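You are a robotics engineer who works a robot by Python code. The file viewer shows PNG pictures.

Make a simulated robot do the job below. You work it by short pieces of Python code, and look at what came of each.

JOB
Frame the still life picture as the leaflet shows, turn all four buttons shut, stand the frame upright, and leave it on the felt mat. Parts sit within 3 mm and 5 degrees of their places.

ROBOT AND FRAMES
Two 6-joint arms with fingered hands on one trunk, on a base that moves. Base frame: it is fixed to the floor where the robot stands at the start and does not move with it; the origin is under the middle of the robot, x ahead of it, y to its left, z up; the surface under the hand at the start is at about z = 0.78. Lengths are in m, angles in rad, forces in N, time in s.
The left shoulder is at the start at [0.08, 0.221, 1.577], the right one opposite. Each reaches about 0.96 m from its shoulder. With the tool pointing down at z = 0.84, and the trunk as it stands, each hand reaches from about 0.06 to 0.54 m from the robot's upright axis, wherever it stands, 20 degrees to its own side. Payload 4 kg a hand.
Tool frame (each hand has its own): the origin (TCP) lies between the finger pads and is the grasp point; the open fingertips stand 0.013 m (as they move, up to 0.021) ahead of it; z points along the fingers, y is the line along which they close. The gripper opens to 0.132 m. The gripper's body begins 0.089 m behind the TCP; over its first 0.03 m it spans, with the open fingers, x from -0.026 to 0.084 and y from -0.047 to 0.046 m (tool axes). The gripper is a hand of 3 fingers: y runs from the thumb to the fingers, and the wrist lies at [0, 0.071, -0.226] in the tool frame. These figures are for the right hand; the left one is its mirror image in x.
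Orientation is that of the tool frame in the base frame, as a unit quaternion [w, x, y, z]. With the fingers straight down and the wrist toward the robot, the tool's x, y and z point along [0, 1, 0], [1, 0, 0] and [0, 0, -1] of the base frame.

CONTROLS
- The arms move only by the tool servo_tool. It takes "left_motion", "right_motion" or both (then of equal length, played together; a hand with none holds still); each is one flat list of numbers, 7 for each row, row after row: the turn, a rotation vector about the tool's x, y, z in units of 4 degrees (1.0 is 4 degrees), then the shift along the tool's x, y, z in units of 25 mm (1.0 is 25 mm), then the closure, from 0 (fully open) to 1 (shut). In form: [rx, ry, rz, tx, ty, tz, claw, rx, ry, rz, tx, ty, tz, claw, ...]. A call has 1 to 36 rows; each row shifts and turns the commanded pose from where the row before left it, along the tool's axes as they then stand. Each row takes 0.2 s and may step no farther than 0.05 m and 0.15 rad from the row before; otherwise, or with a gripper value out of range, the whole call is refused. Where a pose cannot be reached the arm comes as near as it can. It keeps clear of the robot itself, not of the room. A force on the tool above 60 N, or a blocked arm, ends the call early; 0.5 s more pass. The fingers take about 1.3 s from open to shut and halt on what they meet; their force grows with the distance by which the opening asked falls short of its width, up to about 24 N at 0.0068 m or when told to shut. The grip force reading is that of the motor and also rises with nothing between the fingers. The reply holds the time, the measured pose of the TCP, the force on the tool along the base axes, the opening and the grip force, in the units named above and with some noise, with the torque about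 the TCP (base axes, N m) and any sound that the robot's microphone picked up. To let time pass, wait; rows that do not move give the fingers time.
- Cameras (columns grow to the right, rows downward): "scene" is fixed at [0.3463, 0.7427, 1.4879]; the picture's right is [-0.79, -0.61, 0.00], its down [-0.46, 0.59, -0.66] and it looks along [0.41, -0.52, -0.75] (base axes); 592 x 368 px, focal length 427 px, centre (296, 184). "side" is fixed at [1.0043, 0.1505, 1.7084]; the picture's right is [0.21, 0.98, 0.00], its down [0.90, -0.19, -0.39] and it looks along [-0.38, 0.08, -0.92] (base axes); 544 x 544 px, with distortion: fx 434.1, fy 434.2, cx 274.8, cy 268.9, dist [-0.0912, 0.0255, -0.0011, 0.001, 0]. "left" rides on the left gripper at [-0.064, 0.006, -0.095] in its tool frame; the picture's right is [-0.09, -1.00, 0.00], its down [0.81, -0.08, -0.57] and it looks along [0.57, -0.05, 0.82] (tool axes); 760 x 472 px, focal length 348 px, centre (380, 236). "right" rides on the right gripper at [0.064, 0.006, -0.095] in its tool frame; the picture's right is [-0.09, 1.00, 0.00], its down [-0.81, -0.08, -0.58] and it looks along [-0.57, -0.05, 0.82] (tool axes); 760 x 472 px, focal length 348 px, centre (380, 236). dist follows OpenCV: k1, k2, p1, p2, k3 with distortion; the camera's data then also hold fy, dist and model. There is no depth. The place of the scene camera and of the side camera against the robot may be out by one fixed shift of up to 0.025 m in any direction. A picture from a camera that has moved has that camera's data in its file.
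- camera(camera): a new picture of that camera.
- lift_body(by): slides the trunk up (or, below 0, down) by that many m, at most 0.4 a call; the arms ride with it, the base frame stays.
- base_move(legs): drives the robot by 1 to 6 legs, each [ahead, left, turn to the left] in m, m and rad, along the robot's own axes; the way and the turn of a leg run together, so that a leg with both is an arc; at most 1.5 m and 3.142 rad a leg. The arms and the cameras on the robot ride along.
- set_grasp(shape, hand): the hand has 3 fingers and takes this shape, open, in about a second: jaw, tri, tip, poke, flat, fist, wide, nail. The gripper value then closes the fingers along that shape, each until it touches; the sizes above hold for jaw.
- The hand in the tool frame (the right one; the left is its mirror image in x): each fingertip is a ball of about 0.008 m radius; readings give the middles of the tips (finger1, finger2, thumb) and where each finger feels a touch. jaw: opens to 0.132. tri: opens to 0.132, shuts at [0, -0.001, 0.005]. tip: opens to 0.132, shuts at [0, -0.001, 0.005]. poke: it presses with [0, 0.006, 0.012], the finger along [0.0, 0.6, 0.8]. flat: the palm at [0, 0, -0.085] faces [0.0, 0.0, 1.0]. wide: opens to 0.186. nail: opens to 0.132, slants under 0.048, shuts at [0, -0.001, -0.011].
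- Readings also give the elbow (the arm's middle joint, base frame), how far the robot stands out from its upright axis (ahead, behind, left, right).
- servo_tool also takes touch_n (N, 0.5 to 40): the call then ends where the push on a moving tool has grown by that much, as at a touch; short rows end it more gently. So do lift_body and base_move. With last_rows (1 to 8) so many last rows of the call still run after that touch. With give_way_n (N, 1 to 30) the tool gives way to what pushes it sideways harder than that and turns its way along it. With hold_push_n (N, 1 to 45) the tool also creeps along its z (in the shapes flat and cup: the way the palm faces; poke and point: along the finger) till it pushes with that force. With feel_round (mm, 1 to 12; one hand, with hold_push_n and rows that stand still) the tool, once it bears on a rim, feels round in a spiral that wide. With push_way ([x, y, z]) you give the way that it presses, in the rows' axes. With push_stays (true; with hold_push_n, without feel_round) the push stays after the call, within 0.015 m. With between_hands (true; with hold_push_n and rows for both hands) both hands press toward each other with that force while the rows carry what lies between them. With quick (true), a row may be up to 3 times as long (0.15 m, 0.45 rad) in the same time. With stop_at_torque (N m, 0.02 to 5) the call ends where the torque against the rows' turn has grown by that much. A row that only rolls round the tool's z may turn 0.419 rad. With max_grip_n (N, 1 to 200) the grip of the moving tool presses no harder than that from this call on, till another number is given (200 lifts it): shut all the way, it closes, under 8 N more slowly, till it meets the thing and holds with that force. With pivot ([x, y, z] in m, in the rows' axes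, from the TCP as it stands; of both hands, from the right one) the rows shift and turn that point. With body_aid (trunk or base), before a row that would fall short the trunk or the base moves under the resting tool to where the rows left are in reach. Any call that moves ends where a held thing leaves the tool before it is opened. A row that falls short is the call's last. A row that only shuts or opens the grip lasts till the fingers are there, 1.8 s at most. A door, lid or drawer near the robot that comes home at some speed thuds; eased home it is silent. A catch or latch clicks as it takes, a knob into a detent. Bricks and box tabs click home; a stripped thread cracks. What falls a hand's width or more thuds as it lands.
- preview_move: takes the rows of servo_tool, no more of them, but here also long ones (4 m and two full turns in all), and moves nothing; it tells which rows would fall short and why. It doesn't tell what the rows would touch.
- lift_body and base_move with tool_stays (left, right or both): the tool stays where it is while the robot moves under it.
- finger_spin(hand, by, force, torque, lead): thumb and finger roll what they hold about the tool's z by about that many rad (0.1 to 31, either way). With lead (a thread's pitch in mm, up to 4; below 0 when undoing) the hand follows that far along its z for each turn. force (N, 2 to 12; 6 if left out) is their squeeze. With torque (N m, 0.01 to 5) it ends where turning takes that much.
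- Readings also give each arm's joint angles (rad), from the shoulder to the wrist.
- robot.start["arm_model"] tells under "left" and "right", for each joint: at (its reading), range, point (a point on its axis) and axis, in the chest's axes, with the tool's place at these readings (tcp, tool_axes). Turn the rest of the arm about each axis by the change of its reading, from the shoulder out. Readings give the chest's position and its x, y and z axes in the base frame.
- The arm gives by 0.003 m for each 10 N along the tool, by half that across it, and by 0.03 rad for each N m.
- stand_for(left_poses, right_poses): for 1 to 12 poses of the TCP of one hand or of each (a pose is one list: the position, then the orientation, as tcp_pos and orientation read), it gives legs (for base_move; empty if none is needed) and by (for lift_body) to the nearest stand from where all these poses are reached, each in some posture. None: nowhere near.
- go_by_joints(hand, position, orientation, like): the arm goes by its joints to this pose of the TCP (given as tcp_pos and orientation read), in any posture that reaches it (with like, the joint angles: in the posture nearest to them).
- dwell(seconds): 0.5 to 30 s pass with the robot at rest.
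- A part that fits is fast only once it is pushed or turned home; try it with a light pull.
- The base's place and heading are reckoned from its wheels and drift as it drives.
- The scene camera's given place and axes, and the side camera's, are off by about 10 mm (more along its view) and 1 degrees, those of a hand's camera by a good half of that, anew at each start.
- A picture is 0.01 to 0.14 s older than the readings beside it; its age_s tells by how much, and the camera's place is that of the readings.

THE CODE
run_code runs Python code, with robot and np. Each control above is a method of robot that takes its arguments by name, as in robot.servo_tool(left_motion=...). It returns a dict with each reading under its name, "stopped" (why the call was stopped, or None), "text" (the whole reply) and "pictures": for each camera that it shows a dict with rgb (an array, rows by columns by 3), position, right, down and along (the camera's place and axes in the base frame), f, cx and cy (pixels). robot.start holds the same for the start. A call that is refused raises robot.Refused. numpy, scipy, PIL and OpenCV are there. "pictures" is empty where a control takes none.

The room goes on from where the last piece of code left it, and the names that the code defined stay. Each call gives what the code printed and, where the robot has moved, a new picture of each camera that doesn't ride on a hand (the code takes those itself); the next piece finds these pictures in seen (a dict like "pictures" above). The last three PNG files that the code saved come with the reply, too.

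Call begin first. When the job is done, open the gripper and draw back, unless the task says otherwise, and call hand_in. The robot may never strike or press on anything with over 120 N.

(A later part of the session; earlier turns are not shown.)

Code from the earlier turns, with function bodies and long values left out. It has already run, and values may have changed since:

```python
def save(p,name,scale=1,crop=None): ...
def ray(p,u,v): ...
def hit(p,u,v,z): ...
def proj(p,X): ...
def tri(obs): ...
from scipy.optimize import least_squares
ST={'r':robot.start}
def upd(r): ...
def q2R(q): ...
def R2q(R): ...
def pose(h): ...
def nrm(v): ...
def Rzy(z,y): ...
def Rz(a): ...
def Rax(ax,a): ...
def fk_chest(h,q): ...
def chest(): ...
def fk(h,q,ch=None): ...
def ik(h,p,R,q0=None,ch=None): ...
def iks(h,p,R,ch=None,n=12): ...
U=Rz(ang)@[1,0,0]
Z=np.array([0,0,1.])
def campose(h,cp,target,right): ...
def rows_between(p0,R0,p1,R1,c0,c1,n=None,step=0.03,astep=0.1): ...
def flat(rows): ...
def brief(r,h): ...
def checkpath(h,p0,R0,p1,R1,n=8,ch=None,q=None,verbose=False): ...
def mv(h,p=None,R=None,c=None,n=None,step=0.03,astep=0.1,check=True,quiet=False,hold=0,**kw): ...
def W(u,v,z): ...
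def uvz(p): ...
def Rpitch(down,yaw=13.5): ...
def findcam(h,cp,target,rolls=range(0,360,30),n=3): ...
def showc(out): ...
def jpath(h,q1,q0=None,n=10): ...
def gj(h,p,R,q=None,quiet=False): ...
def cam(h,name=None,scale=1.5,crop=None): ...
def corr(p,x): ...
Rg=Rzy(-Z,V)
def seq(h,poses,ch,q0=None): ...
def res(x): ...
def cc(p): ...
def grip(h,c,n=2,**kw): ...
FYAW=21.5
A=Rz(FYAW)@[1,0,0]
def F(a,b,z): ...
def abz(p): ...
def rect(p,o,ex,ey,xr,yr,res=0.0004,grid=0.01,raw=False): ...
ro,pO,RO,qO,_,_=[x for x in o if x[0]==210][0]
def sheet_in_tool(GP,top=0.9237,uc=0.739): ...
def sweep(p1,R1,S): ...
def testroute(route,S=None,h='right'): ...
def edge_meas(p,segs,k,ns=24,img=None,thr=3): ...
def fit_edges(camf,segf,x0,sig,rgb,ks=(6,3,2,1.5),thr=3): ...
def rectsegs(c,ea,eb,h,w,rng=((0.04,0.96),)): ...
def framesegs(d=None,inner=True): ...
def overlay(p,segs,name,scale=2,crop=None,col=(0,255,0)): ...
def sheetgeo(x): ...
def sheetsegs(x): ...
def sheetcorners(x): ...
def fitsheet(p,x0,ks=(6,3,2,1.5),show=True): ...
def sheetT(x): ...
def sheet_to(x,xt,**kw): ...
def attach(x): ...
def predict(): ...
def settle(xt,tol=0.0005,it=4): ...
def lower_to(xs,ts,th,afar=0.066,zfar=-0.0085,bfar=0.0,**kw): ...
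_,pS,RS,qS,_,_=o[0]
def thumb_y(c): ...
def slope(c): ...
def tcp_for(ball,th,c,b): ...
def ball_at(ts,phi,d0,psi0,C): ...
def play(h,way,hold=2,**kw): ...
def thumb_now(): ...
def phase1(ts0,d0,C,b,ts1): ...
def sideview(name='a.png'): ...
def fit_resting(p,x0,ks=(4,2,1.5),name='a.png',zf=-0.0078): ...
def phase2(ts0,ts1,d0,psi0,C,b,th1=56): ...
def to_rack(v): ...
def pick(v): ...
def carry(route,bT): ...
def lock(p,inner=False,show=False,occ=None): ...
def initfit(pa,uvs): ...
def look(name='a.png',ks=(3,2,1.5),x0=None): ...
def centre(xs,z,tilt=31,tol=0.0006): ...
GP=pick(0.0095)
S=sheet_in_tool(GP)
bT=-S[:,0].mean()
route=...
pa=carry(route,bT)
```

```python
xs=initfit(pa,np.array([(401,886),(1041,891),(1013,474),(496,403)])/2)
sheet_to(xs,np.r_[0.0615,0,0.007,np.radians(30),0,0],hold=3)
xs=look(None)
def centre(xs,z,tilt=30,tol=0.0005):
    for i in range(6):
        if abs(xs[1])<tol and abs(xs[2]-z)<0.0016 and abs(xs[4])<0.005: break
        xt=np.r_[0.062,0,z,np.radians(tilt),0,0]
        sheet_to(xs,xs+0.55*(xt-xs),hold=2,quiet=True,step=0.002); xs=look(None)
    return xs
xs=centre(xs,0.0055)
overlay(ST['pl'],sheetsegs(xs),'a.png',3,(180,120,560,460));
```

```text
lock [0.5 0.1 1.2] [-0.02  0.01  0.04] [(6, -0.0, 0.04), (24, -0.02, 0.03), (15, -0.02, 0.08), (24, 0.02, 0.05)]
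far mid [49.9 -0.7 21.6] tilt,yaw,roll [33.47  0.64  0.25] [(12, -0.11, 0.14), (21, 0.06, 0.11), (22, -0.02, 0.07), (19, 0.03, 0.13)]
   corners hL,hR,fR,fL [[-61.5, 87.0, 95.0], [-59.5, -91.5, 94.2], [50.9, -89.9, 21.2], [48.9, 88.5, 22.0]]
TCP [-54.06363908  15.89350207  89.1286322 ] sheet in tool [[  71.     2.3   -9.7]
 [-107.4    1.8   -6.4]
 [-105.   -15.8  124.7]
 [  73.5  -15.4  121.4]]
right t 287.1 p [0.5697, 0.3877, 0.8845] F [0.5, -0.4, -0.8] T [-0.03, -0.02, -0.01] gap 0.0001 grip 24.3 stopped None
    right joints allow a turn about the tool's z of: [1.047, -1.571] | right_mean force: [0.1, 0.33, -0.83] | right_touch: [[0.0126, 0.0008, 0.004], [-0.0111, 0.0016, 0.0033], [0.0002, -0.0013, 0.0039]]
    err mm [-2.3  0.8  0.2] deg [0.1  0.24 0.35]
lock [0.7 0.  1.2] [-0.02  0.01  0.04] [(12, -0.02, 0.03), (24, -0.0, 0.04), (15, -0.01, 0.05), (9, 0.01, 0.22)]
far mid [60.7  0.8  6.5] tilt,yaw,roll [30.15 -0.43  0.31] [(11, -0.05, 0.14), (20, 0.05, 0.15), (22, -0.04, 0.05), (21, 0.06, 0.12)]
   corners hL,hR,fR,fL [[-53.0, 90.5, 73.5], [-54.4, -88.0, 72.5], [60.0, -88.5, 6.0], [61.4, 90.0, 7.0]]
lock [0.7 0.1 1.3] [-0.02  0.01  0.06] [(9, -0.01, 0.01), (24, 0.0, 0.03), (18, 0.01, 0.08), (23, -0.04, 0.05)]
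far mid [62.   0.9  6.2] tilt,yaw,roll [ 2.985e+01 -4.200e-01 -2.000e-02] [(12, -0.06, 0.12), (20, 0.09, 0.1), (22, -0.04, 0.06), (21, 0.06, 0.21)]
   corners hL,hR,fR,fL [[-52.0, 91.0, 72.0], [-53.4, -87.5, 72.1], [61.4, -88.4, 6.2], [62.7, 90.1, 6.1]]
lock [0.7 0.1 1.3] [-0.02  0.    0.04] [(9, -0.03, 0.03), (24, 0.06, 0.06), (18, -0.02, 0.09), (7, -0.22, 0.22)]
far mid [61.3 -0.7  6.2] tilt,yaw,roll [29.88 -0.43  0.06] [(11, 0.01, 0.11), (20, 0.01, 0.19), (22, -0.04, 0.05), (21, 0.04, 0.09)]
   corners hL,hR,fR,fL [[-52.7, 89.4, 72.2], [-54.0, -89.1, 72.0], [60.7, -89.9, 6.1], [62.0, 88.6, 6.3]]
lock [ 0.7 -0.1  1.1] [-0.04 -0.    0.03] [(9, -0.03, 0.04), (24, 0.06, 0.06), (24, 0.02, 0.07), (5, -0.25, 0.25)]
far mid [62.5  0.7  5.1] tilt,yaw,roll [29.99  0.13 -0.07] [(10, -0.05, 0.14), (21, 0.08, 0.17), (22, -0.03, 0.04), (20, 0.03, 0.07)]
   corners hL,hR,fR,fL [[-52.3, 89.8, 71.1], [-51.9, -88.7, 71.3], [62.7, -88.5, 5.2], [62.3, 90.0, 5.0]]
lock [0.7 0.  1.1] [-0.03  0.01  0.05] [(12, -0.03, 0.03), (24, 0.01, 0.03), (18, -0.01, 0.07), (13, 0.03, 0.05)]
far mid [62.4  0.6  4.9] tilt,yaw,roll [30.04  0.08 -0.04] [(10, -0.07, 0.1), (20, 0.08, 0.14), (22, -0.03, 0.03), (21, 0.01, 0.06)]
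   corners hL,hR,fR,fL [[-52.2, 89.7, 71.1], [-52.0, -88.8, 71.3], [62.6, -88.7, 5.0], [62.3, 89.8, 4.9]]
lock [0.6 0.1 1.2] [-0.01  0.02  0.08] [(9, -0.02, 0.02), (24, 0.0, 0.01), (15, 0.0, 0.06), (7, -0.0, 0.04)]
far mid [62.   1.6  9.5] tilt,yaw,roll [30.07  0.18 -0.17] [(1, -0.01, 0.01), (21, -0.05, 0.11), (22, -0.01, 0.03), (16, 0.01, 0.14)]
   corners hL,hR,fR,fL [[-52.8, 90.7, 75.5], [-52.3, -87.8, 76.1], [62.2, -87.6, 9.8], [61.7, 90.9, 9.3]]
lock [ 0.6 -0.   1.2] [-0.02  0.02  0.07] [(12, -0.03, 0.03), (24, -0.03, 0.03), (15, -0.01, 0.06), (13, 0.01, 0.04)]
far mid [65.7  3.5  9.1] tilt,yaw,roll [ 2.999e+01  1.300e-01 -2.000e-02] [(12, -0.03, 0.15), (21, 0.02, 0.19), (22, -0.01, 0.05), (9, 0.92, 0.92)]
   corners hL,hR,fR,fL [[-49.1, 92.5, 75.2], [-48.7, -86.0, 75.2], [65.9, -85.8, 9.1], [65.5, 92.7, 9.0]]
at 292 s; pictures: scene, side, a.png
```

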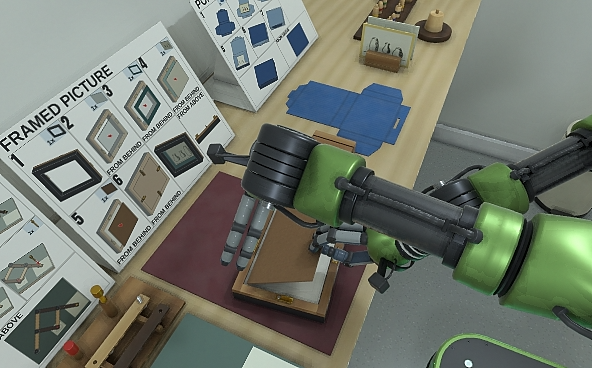

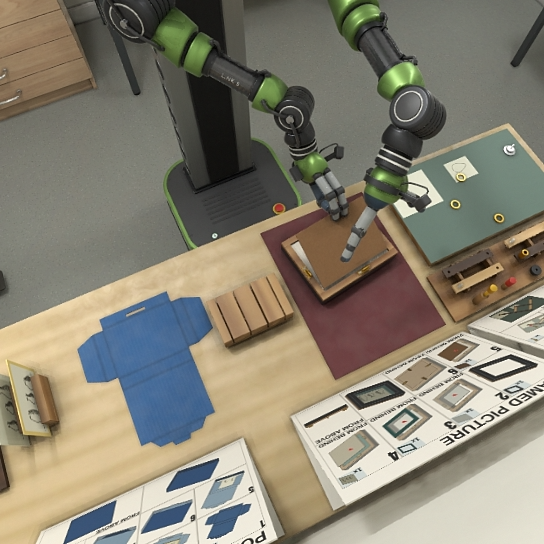

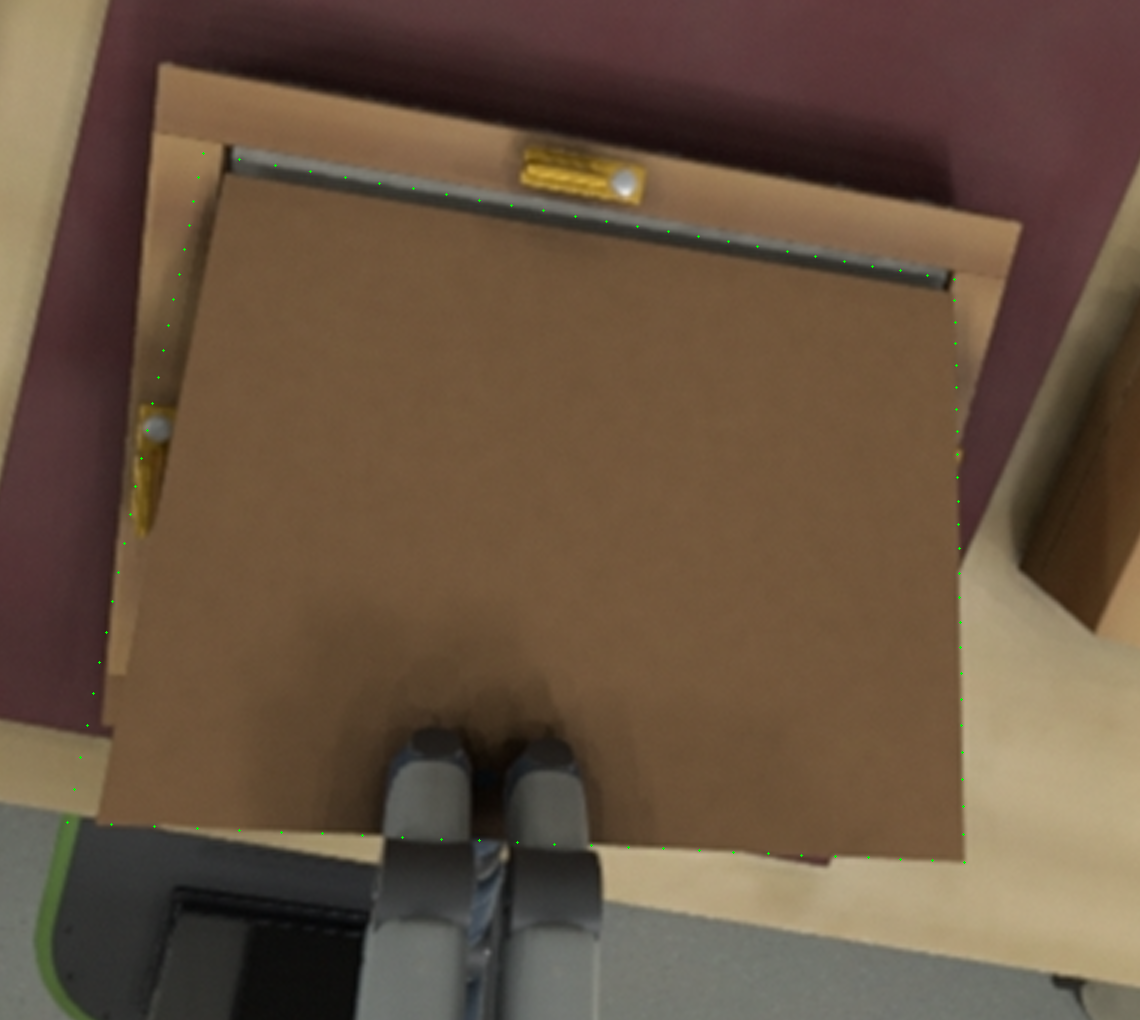

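```python
xs=initfit(ST['pa'],np.array([(97,823),(966,861),(951,292),(224,174)])/3+[180,120])
overlay(lock(ST['pa']),sheetsegs(xs),'a.png',3,(180,120,560,460)); cam('right','b',1.5); print(ST['r']['right_mean force'])
```

```text
lock [ 0.6 -0.1  1.1] [-0.03  0.02  0.07] [(12, -0.03, 0.03), (24, -0.02, 0.03), (21, -0.02, 0.06), (13, 0.01, 0.04)]
far mid [61.7 -0.3  4.1] tilt,yaw,roll [30.06  0.17 -0.21] [(9, 0.01, 0.11), (21, 0.01, 0.16), (22, -0.02, 0.04), (20, 0.0, 0.07)]
   corners hL,hR,fR,fL [[-53.1, 88.8, 70.1], [-52.5, -89.7, 70.7], [62.0, -89.5, 4.4], [61.4, 89.0, 3.8]]
TCP [-46.05089398  17.68121454  65.1286322 ] sheet in tool [[  71.1    2.6   -8.6]
 [-107.4    1.6   -7.8]
 [-106.7  -15.9  123.3]
 [  71.8  -14.9  122.6]]
[-0.11, 0.19, -0.68]
at 292 s; pictures: a.png, b.png
```

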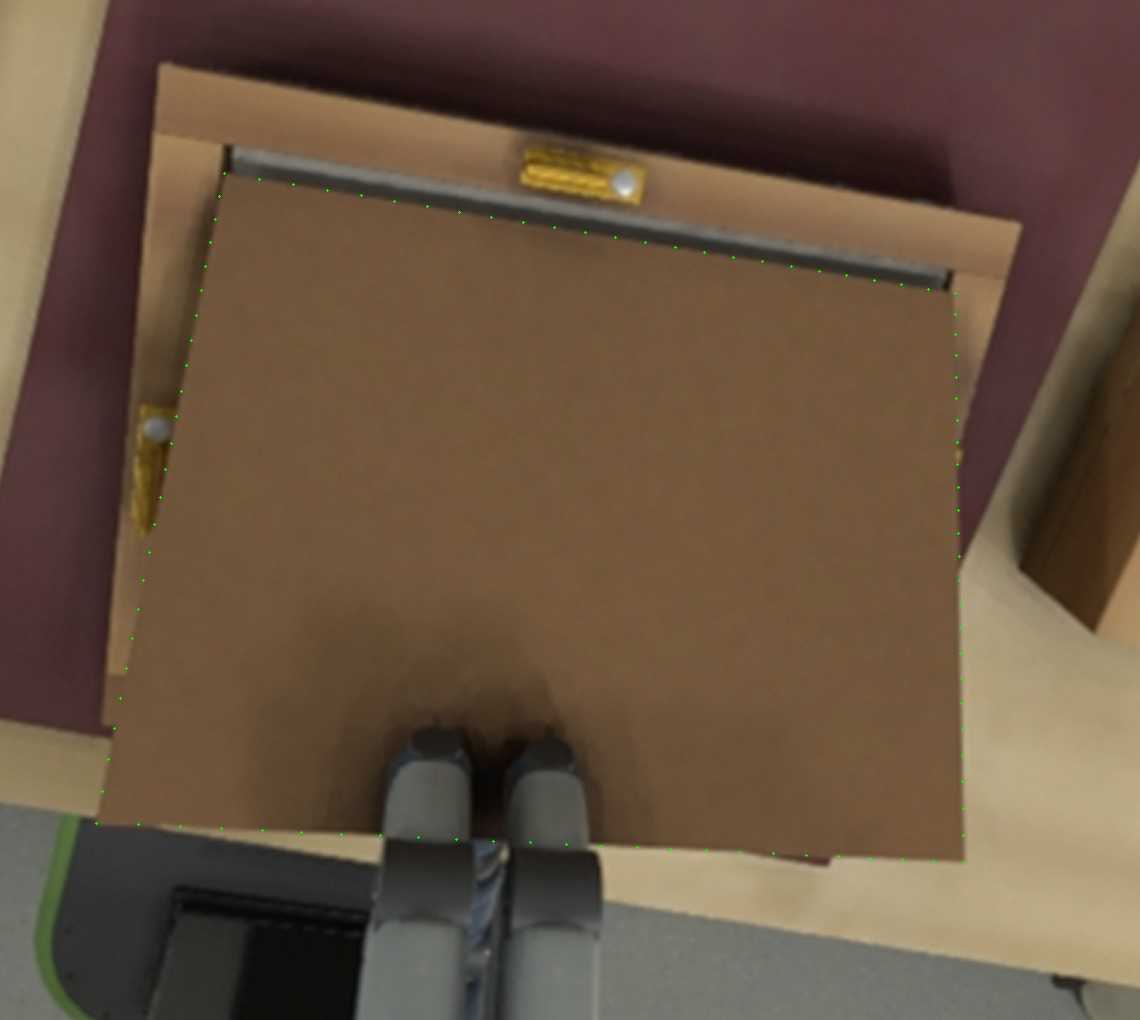

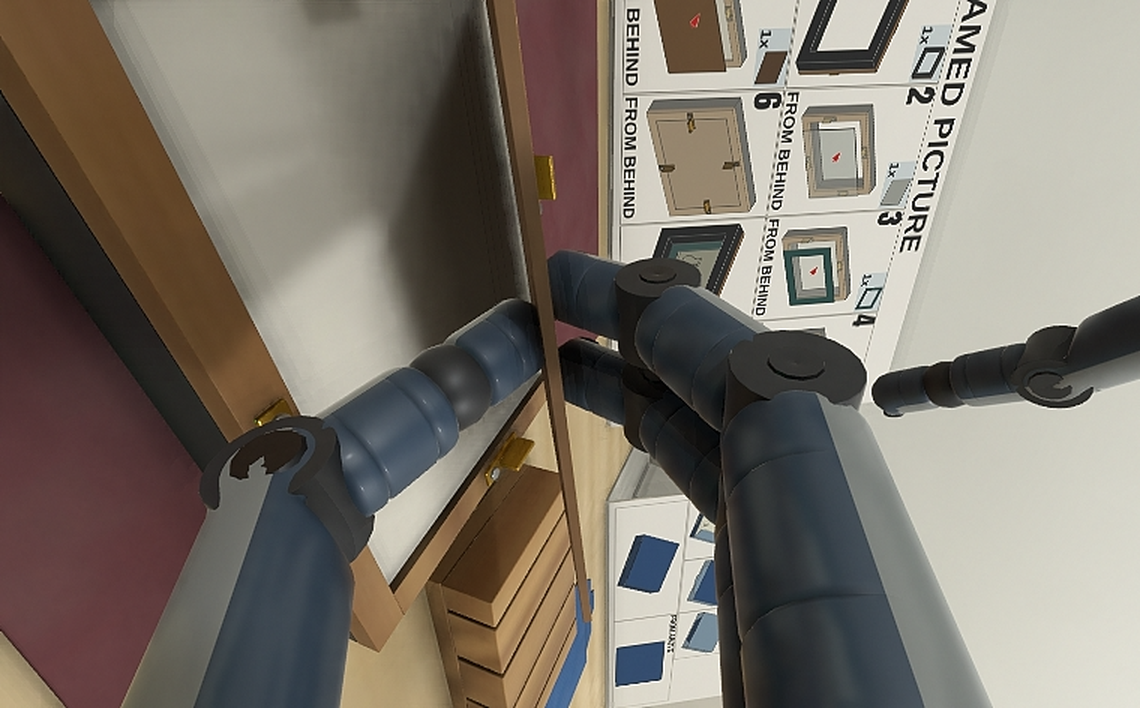

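```python
sheet_to(xs,np.r_[0.0617,-0.0001,-0.0025,np.radians(30),xs[4],0],step=0.0015,hold=2,touch_n=3)
x0=predict(); print((x0[:3]*1000).round(1)); dz=max(0,-0.0003-x0[2]); x0[2]+=dz; x0[0]+=dz*0.57; x0[3]-=dz/0.105
xs=look(x0=x0,ks=(2,1.5,1))
```

```text
right t 293.6 p [0.5707, 0.3854, 0.8754] F [-0.1, -0.3, 0.0] T [-0.01, 0.01, 0.06] gap 0.0004 grip 23.9 stopped None
    right joints allow a turn about the tool's z of: [1.047, -1.396] | right_mean force: [-0.36, 0.61, -0.3] | right_touch: [[0.0112, 0.0015, 0.0038], [-0.0117, 0.0017, 0.0039], [0.0005, -0.0019, 0.0049]]
    err mm [-1.5 -1.2  0.7] deg [ 0.27  0.35 -0.53]
[59.5 -1.2 -2.4]
lock [ 0.7 -0.   1.2] [-0.05 -0.01  0.05] [(12, 0.01, 0.01), (24, 0.01, 0.02), (24, -0.03, 0.09), (24, -0.03, 0.05)]
far mid [62.  -1.  -0.1] tilt,yaw,roll [28.56 -0.04  0.28] [(12, -0.01, 0.18), (19, 0.07, 0.08), None, (21, -0.02, 0.1)]
   corners hL,hR,fR,fL [[-54.2, 88.0, 63.6], [-54.3, -90.5, 62.7], [61.9, -90.2, -0.6], [62.0, 88.3, 0.3]]
at 294 s; pictures: scene, side, a.png
```

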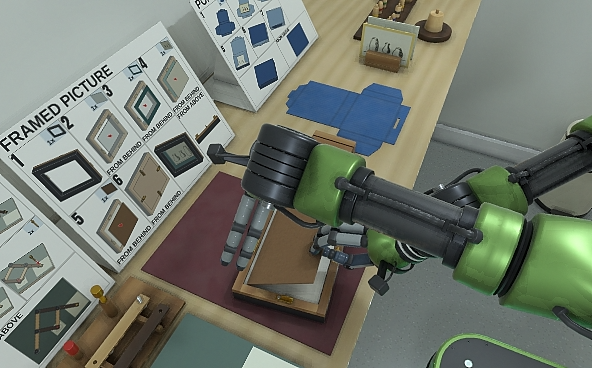

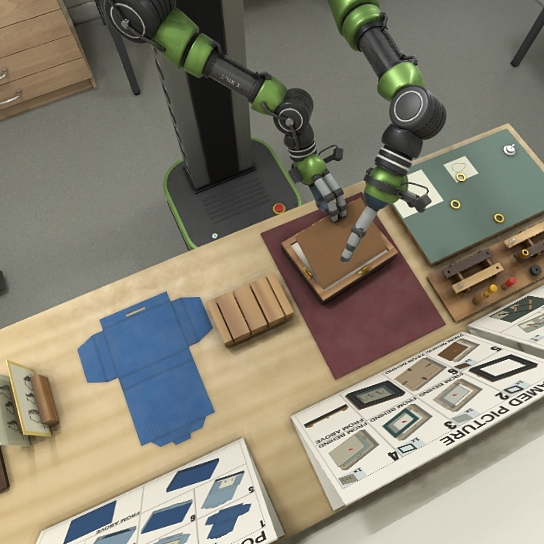

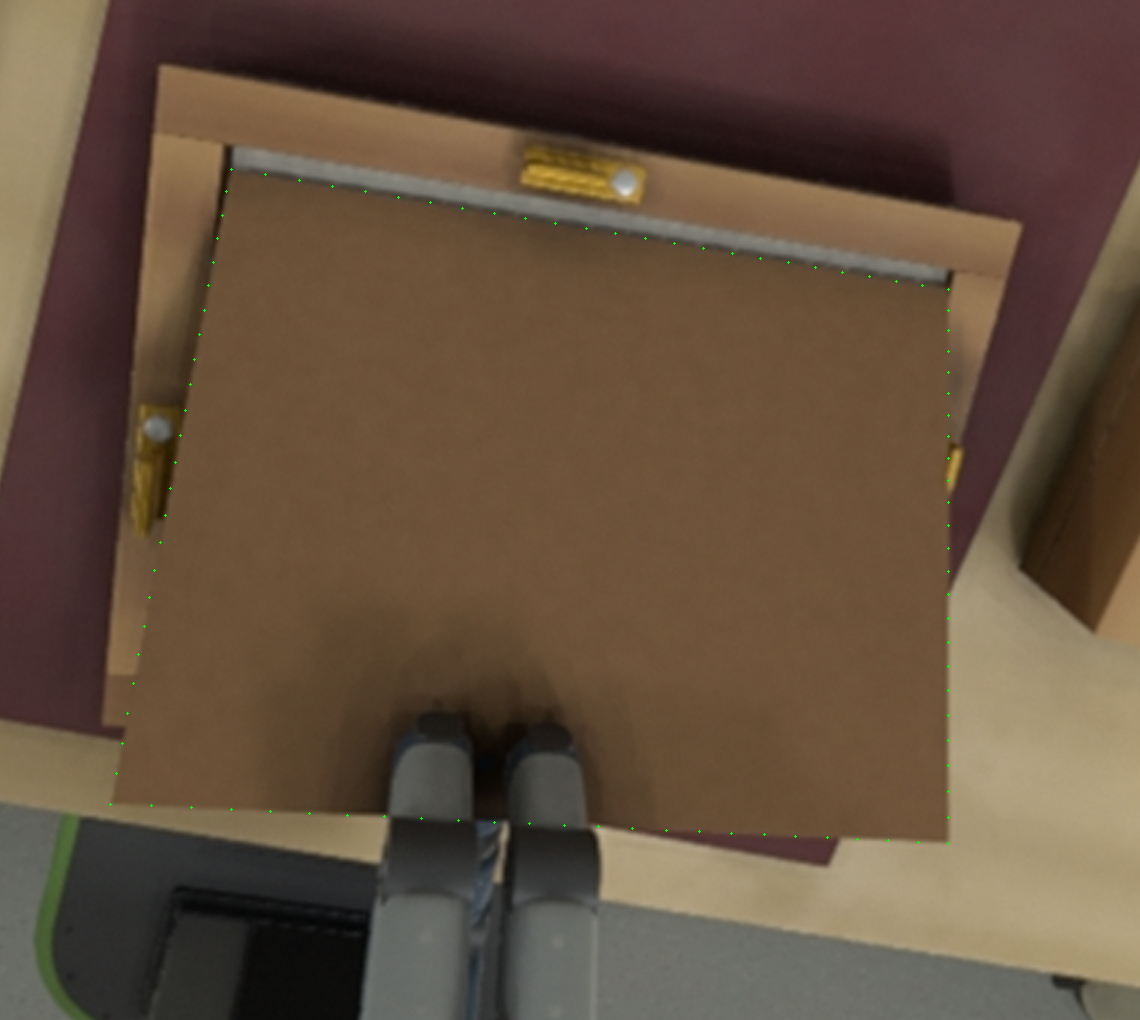

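```python
lower_to(xs,22,21.5,afar=0.0660,zfar=-0.0005,bfar=-0.0003,touch_n=4)
x0=predict(); x0[:4]=[0.066,x0[1],-0.0001,np.radians(22)]
xs=look(x0=x0,ks=(3,1.5,1))
p,R=pose('right'); print('TCP',abz(p)*1000,'sheet in tool',((sheetcorners(xs)-p)@R*1000).round(1),thumb_now()*1000)
```

```text
pivot in sheet [-1.208e+02  1.830e+01 -1.000e-01]
right t 295.2 p [0.5694, 0.3851, 0.863] F [-0.5, 0.2, 0.2] T [0.05, -0.01, 0.01] gap 0.0006 grip 24.0 stopped None
    right joints allow a turn about the tool's z of: [0.873, -1.222] | right_mean force: [-0.18, 0.17, 0.4] | right_touch: [[0.012, 0.001, 0.0045], [-0.0103, 0.0011, 0.0038], [0.0003, -0.0024, 0.0032]]
    err mm [ 0.8 -0.4  0.6] deg [-0.11 -0.56  0.06]
lock [ 0.7 -0.   1.2] [-0.04  0.01  0.06] [(12, -0.01, 0.04), (24, 0.0, 0.02), (24, 0.0, 0.06)]
far mid [67.5 -0.8  1.2] tilt,yaw,roll [21.71 -0.26  1.2 ] [(4, -0.25, 0.25), (21, 0.08, 0.18), (22, -0.02, 0.1), (20, 0.07, 0.38)]
   corners hL,hR,fR,fL [[-55.0, 87.9, 52.0], [-55.9, -90.5, 48.2], [67.1, -90.1, -0.7], [67.9, 88.4, 3.0]]
TCP [-49.20581501  17.31179163  46.7286322 ] sheet in tool [[  70.5    3.3   -8. ]
 [-107.9   -1.8   -5.7]
 [-106.1   -3.4  126.6]
 [  72.3    1.7  124.3]] [-49.47683197  17.1221488   37.94224583]
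at 295 s; pictures: scene, side, a.png
```

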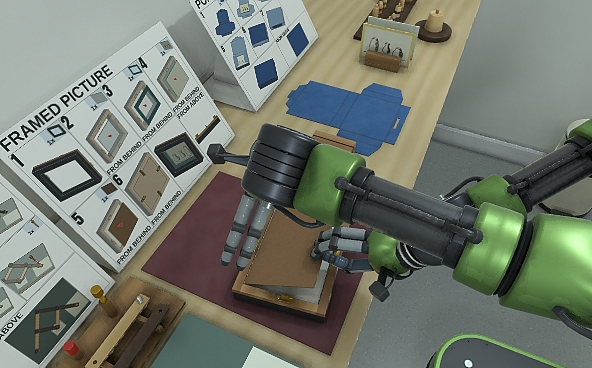

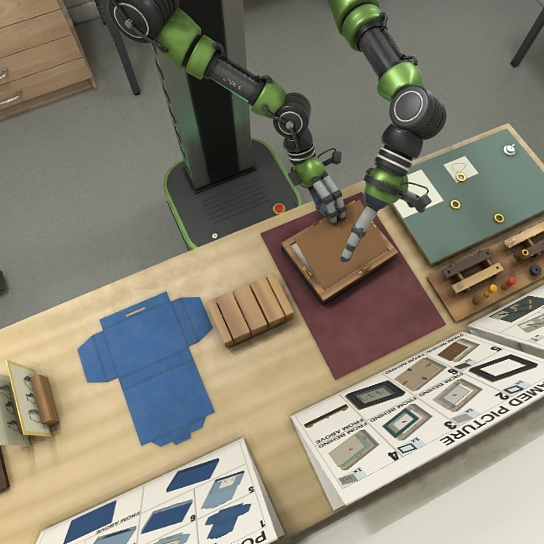

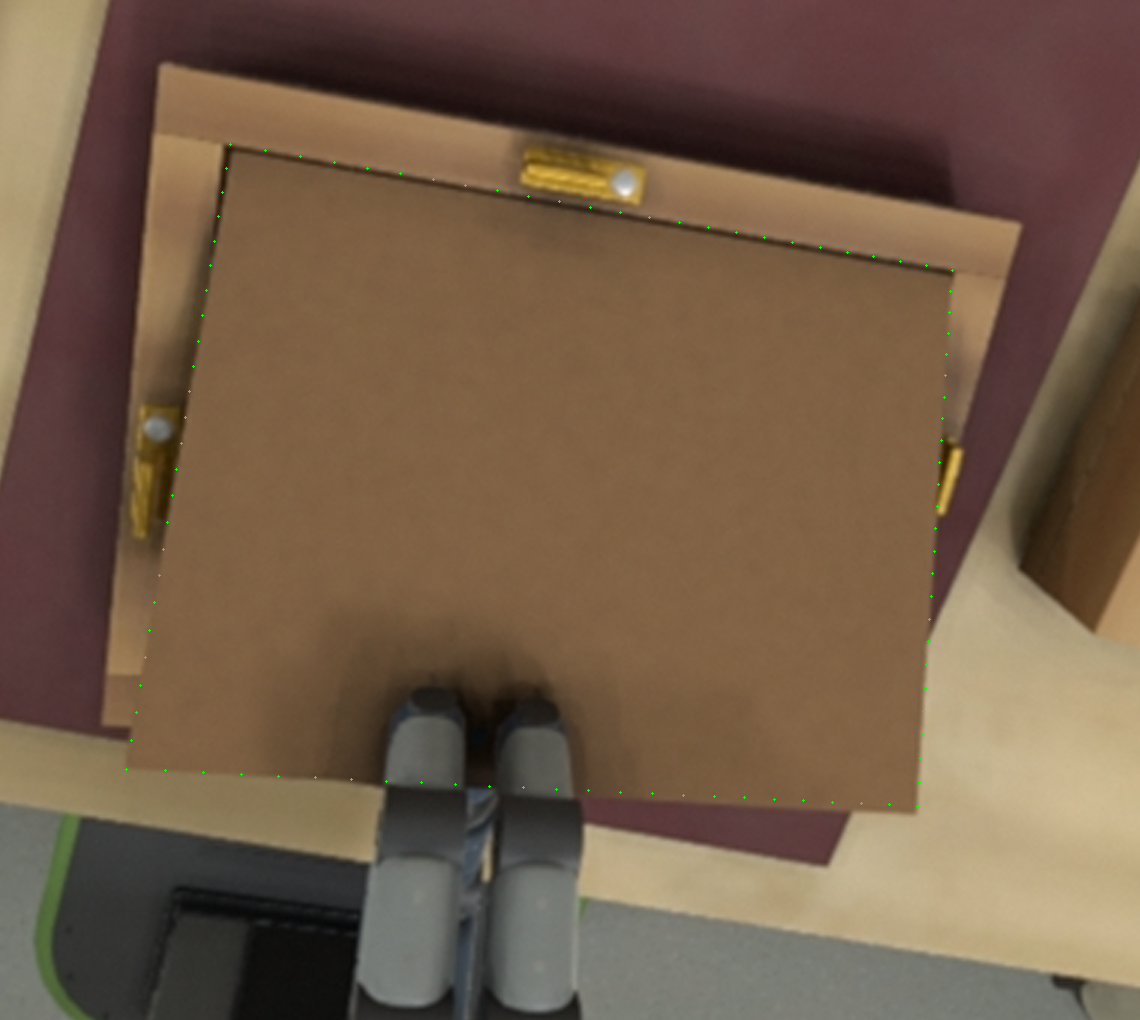

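```python
pl=lock(ST['pa']); uvs=np.array([(127,769),(917,814),(951,273),(231,149)])/3+[180,120]
x0=least_squares(lambda x:(proj(pl,sheetcorners(x))-uvs).ravel(),xs).x
print((x0[:3]*1000).round(1),np.degrees(x0[3:]).round(2))
def sg(x):
    s=sheetsegs(x); return [s[0],(s[1][0],s[1][1],((0.04,0.8),)),(s[3][0],s[3][1],((0.2,0.96),))]
x0[2]=-0.0001
xs,q=fit_edges(lambda x:pl,sg,x0,np.r_[0.002,0.002,0.0005,0.03,0.01,0.002],ST['pa']['rgb'],ks=(1.5,1),thr=2)
print((xs[:3]*1000).round(1),np.degrees(xs[3:]).round(2),q,[(abz(c)*1000).round(1).tolist() for c in sheetcorners(xs)])
p,R=pose('right'); print('sheet in tool',((sheetcorners(xs)-p)@R*1000).round(1))
```

```text
[66.3 -0.7  0.2] [22.08 -0.06  0.21]
[65.8 -1.   0. ] [22.35 -0.34  0.17] [(12, 0.0, 0.19), (18, 0.0, 0.19), (18, -0.04, 0.15)] [[-56.0, 88.8, 50.6], [-57.1, -89.7, 50.1], [65.3, -90.3, -0.2], [66.3, 88.2, 0.3]]
sheet in tool [[  71.4    1.7   -8.5]
 [-107.1   -0.5   -7.5]
 [-106.3   -3.6  124.7]
 [  72.2   -1.4  123.8]]
at 295 s; pictures: none, as the robot has not moved
```

```python
mv('left',F(0.05,0.17,0.17),RO,quiet=True)
mv('left',pS,RS,hold=2,quiet=True)
Cc=np.array([0.0660,-0.0029]); d0=0.0117; bb=0.0177
way,psi0=phase1(22,d0,Cc,bb,15)
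r=play('right',way); print('thumb',thumb_now()*1000, r.get('right_touch'))
x0=np.r_[0.0665,0,0,np.radians(15),0,0]; ST['occ']=sheetcorners(x0)
pp=cam('left'); save(pp,'a.png',3,(200,20,600,360)); cam('right','b',1.5);
```

```text
start ball model [-49.0025289  34.3964924] now [-49.83324276  17.0438007   37.74241775] end [-58.13015263  21.56072662]
right t 303.2 p [0.5792, 0.3888, 0.8708] F [-1.0, -0.2, -0.4] T [-0.01, 0.02, 0.02] gap 0.0593 grip 0.1 stopped None
    right joints allow a turn about the tool's z of: [1.571, -3.665] | right_mean force: [-0.43, -0.19, -0.69]
    err abz mm [-0.  -0.5 -0.6]
thumb [-58.18616935  17.07514886  21.43490565] None
at 303 s; pictures: scene, side, a.png, b.png
```

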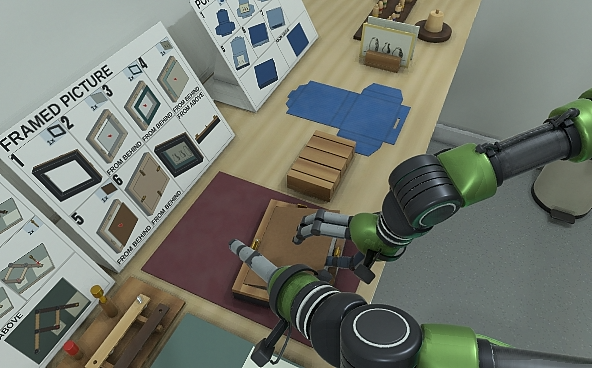

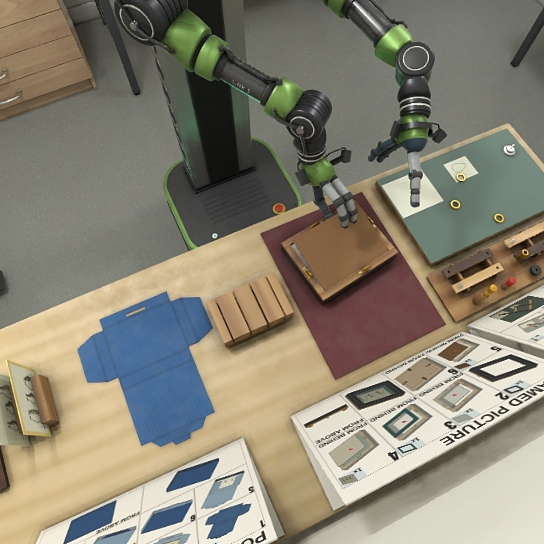

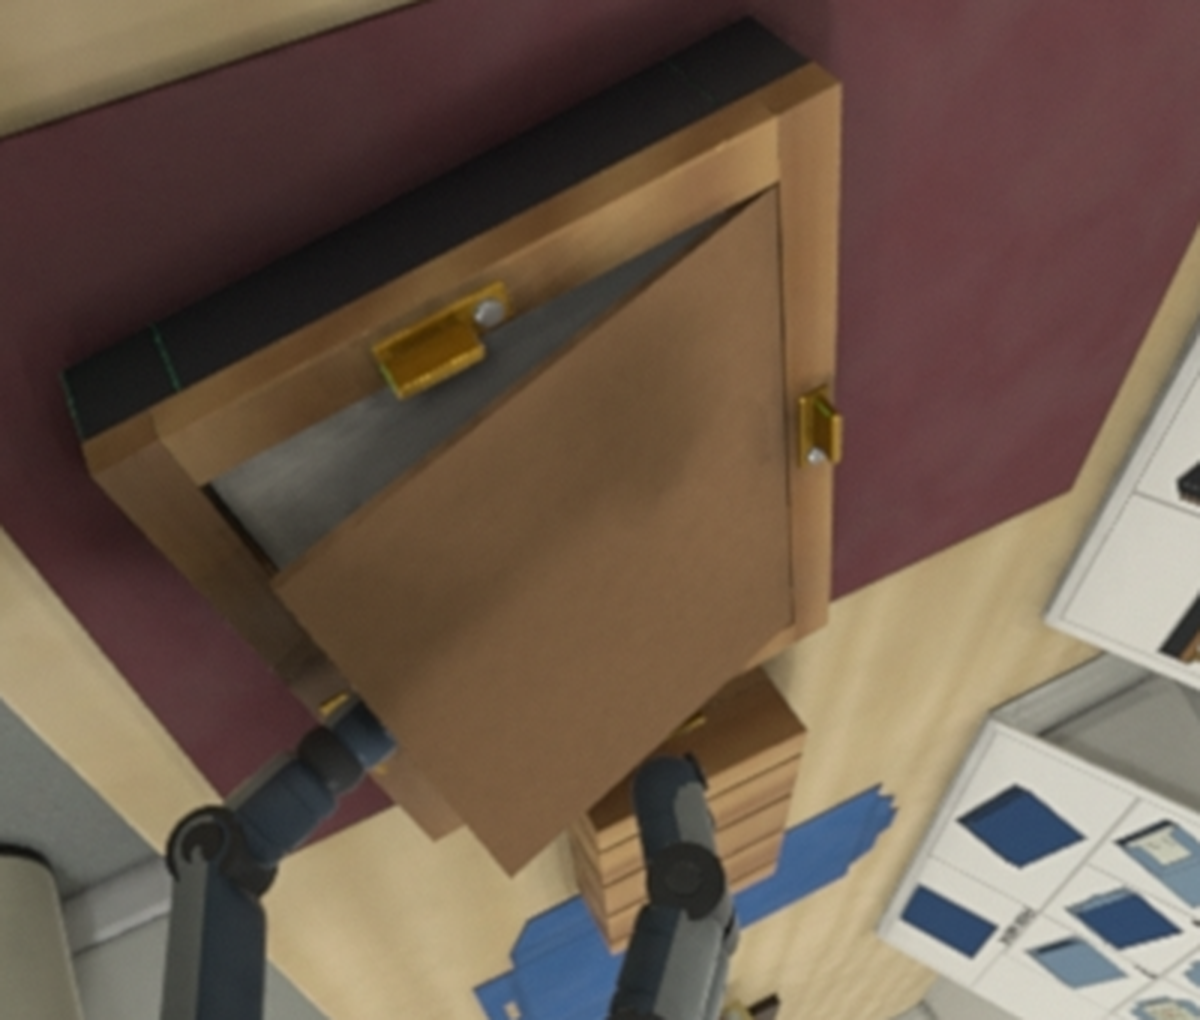

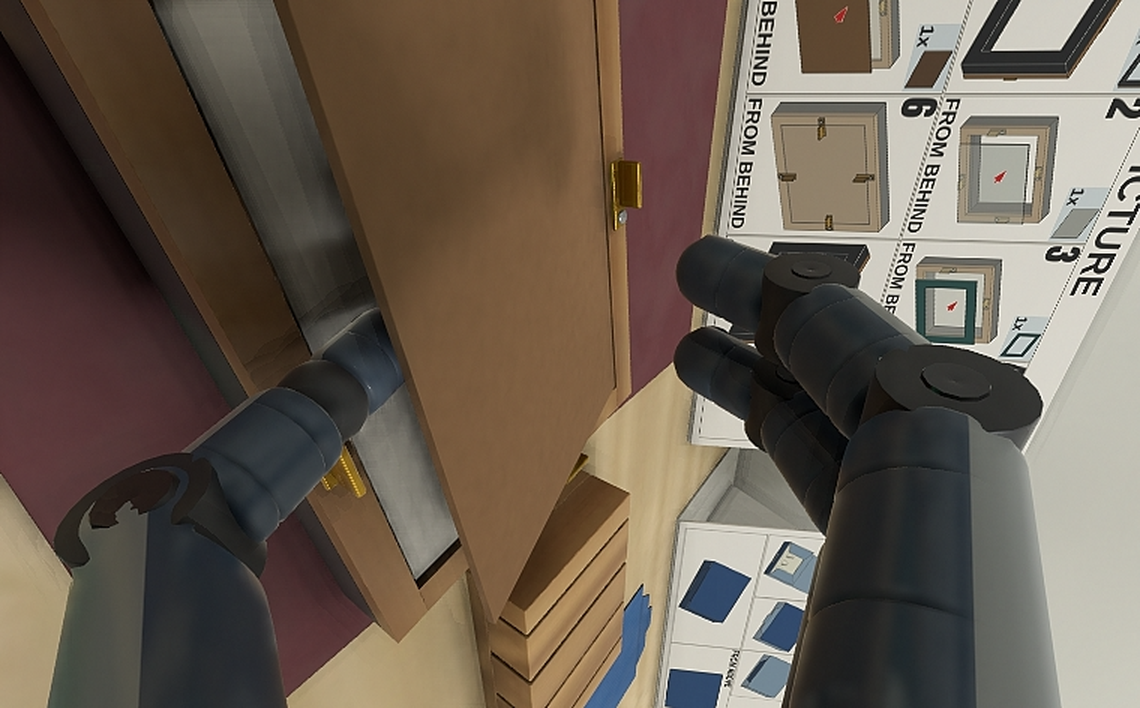

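```python
r=play('right',phase2(15,12,d0,psi0,Cc,0.0175),touch_n=4); print('thumb',thumb_now()*1000, r.get('right_touch'))
cam('right','c',1.2)
p,R=pose('right'); dz=min(0,0.013-thumb_now()[2])
r=mv('right',p-0.015*A+dz*Z,R,n=15,hold=2,check=False); print('thumb',thumb_now()*1000)
pp=cam('left'); save(pp,'a.png',3,(200,20,600,360)); cam('right','b',1.5);
```

```text
end ball [-66.45811485  14.61771804]
right t 306.1 p [0.5992, 0.3991, 0.8692] F [-1.8, -1.1, -0.5] T [0.03, 0.02, 0.0] gap 0.1086 grip 0.1 stopped None
    right joints allow a turn about the tool's z of: [2.269, -3.665] | right_mean force: [0.08, -0.45, -0.26] | right_touch: [-, -, [-0.0006, -0.0551, -0.001]]
    err abz mm [ 0.4  1.9 -0. ]
thumb [-67.57720295  19.82524316  14.59395462] [None, None, [-0.0006, -0.0551, -0.001]]
right t 309.6 p [0.5861, 0.3938, 0.8663] F [-0.4, -0.2, -0.9] T [0.0, -0.05, 0.03] gap 0.1069 grip 0.1 stopped None
    right joints allow a turn about the tool's z of: [5.061, -5.76] | right_mean force: [0.46, -0.32, 0.29]
    err mm [ 0.9  0.2 -1.3] deg [0. 0. 0.]
thumb [-80.43443331  18.99129143  11.94338591]
at 310 s; pictures: scene, side, c.png, a.png, b.png
```

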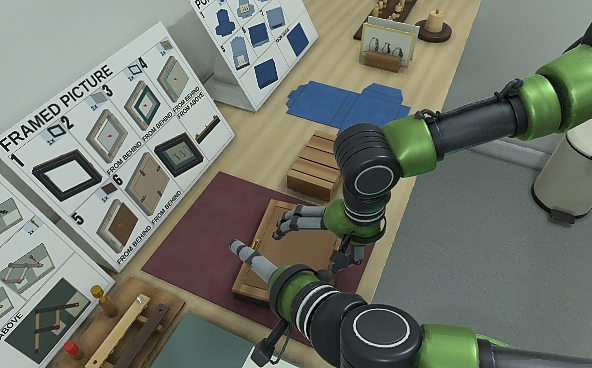

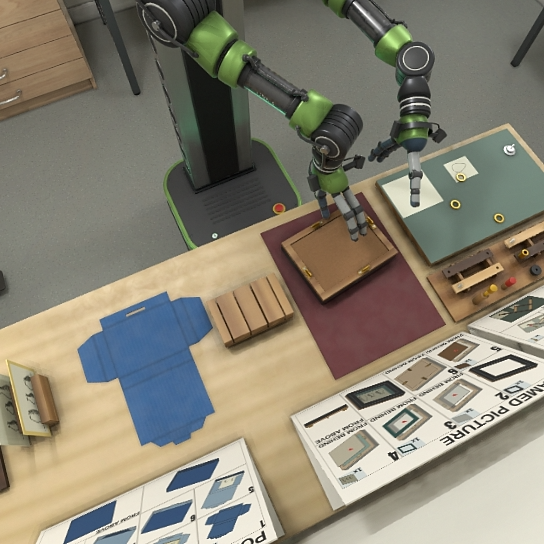

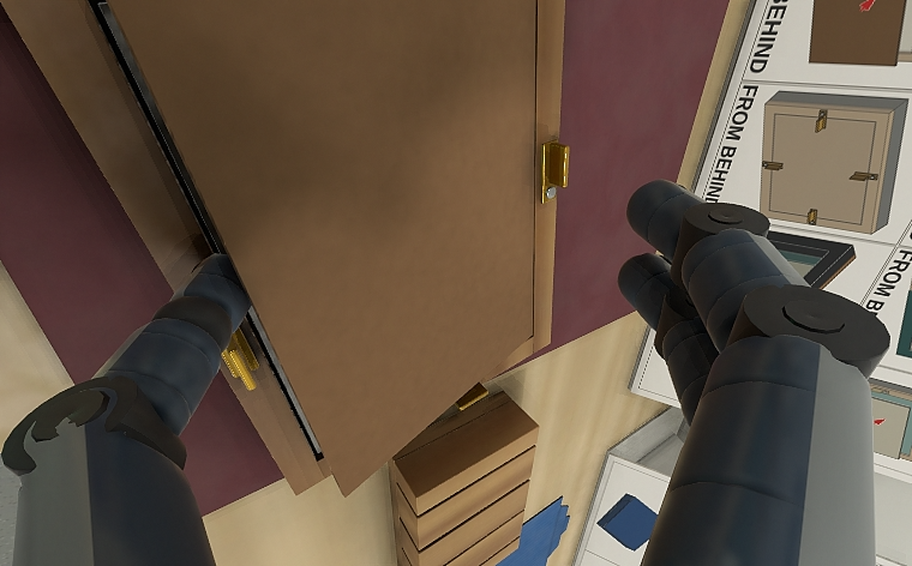

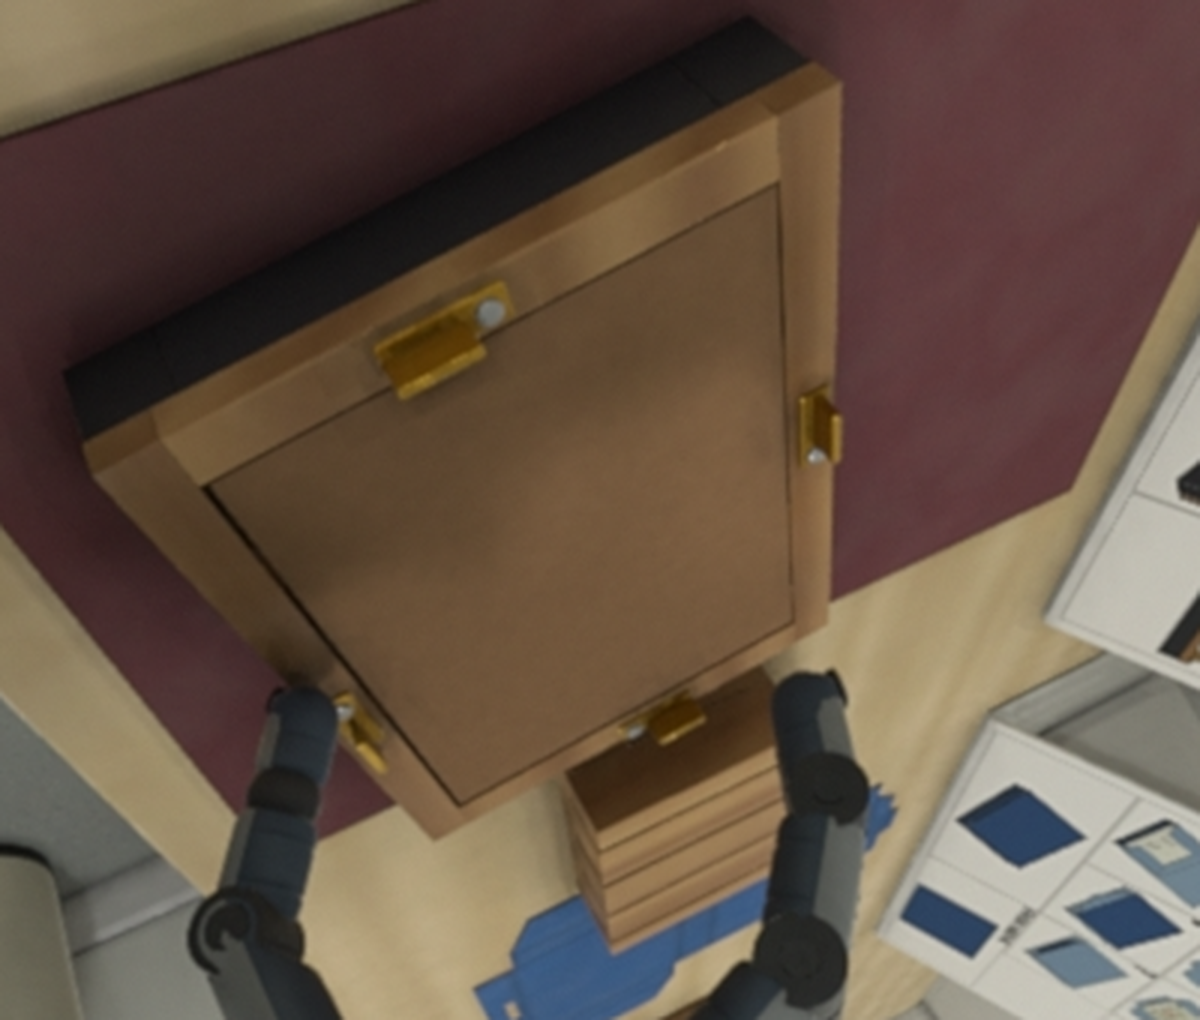

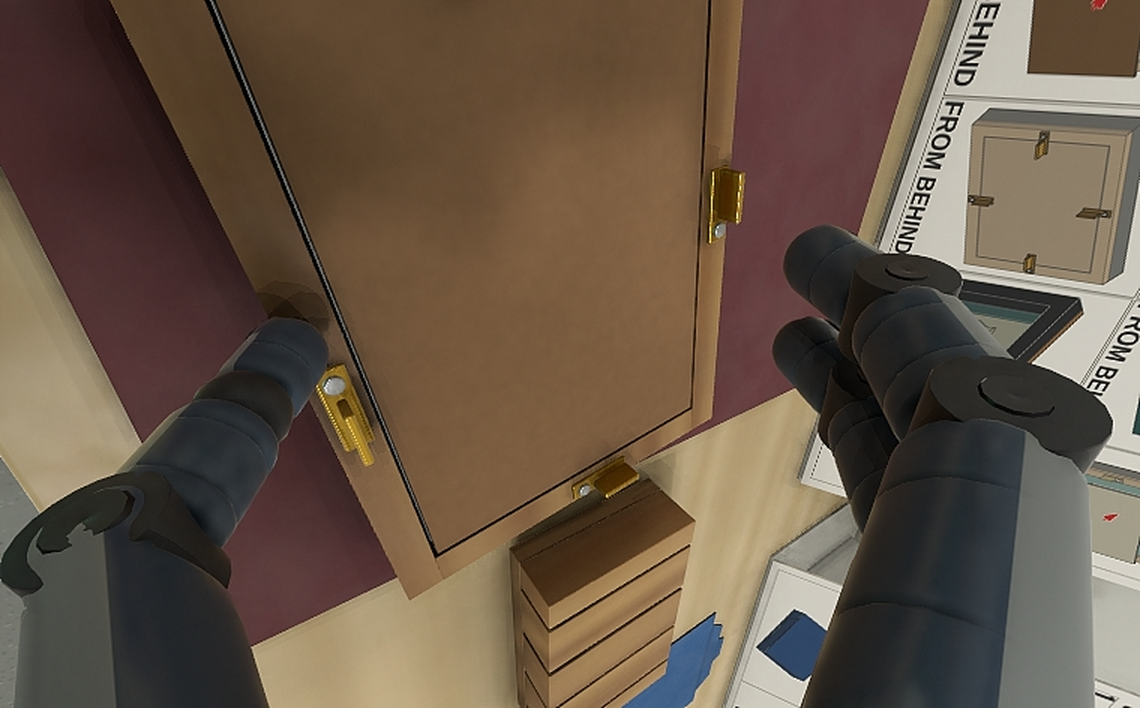

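```python
mv('right',pose('right')[0]+0.04*Z,quiet=True)
BT={'near':((-0.0747,0),-90),'right':((0,-0.0977),0),'far':((0.0747,0),90),'left':((0,0.0977),180)}
def ballpos(name,ang,off=0.010,rad=0.019,z=0.0105):
    (a,b),f0=BT[name]; f=np.radians(f0+ang)
    return F(a+rad*np.cos(f)+off*np.sin(f),b+rad*np.sin(f)-off*np.cos(f),z)
def tcp_thumb(ball,R,c=0): return ball-R@[0,thumb_y(c),0.004]
c0,C0=chest()
for h in ('right','left'):
  for name in BT:
    for dz in (0,-0.12):
        ok=[]
        for yaw in ((-10,20,50,80) if h=='right' else (-70,-40,-10,20)):
            for pit in (50,62):
                R=Rpitch(pit,yaw); good=True; q=np.array([0,0.4,0,1.0,0,-1.4,0.])
                for ang in (0,90):
                    q,e=ik(h,tcp_thumb(ballpos(name,ang),R),R,q,(c0+dz*Z,C0)); good&=e<1e-3 and q[3]>0.3 and abs(q[5])<1.93
                if good: ok.append((yaw,pit))
        print(h,name,dz,ok)
```

```text
right near 0 [(-10, 50), (-10, 62), (20, 50), (20, 62), (50, 50), (50, 62), (80, 50), (80, 62)]
right near -0.12 [(-10, 50), (-10, 62), (20, 50), (20, 62), (50, 50), (50, 62), (80, 50), (80, 62)]
right right 0 [(-10, 50), (20, 50), (50, 50), (80, 50)]
right right -0.12 [(-10, 50), (-10, 62), (20, 50), (20, 62), (50, 50), (50, 62), (80, 50), (80, 62)]
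right far 0 []
right far -0.12 []
right left 0 []
right left -0.12 [(-10, 50), (-10, 62), (20, 50), (20, 62), (50, 50), (80, 50), (80, 62)]
left near 0 [(-70, 50), (-70, 62), (-40, 50), (-40, 62), (-10, 50), (-10, 62), (20, 50), (20, 62)]
left near -0.12 [(-70, 50), (-70, 62), (-40, 50), (-40, 62), (-10, 50), (-10, 62), (20, 50), (20, 62)]
left right 0 []
left right -0.12 [(-70, 50), (-70, 62), (-40, 50), (-40, 62), (-10, 50), (-10, 62), (20, 50), (20, 62)]
left far 0 []
left far -0.12 [(-70, 50), (-70, 62), (-40, 50), (-40, 62), (-10, 50), (20, 50)]
left left 0 [(-70, 50), (-70, 62), (-40, 50), (-40, 62), (-10, 50), (-10, 62), (20, 50), (20, 62)]
left left -0.12 [(-70, 50), (-70, 62), (-40, 50), (-40, 62), (-10, 50), (-10, 62), (20, 50), (20, 62)]
at 311 s; pictures: scene, side
```

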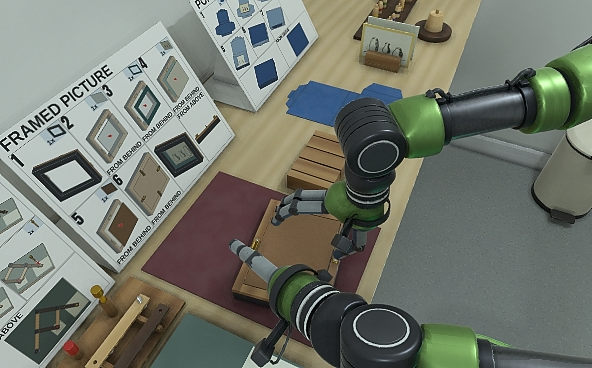

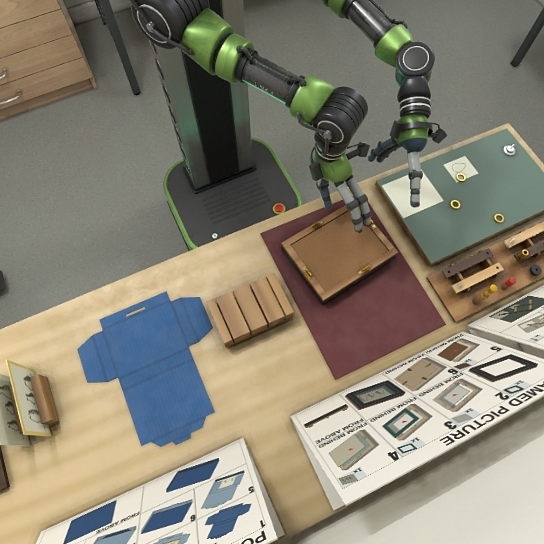

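```python
Rb=Rpitch(62,FYAW)
mv('right',tcp_thumb(ballpos('near',0,off=0.018,z=0.035),Rb),Rb,c=0,step=0.01,astep=0.03,quiet=True)
mv('right',tcp_thumb(ballpos('near',0,off=0.017),Rb),Rb,step=0.004,touch_n=3,hold=2); print(thumb_now()*1000)
p0=cam('left')
way=[(tcp_thumb(ballpos('near',0,off=o),Rb),Rb,0) for o in (0.014,0.012,0.010)]+[(tcp_thumb(ballpos('near',a),Rb),Rb,0) for a in range(5,35,5)]
r=play('right',way,hold=4,touch_n=6); print(thumb_now()*1000)
p1=cam('left'); save(np.hstack([p0['rgb'][20:360,200:600],p1['rgb'][20:360,200:600]]),'a.png',1.9); cam('right','b',1.5);
```

```text
right t 314.1 p [0.6012, 0.3596, 0.867] F [-0.3, 0.2, 0.4] T [-0.01, 0.02, 0.0] gap 0.1305 grip 0.0 stopped None
    right joints allow a turn about the tool's z of: [2.443, -3.491] | right_mean force: [-0.01, 0.1, -0.38]
    err mm [-2.1  0.2  1.3] deg [ 0.09 -0.08  0.12]
[-92.88494504 -18.16290562  12.05946495]
right t 317.0 p [0.6219, 0.361, 0.866] F [-2.0, -0.7, 1.4] T [-0.09, 0.16, 0.01] gap 0.1313 grip 0.0 stopped None
    right joints allow a turn about the tool's z of: [2.443, -3.491] | right_mean force: [-1.48, -0.07, 1.94] | right_touch: [-, -, [0.0007, -0.0809, 0.009]]
    err abz mm [ 0.1 -2.9  0.3]
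[-73.46331924 -24.23696649  11.64596985]
at 317 s; pictures: scene, side, a.png, b.png
```

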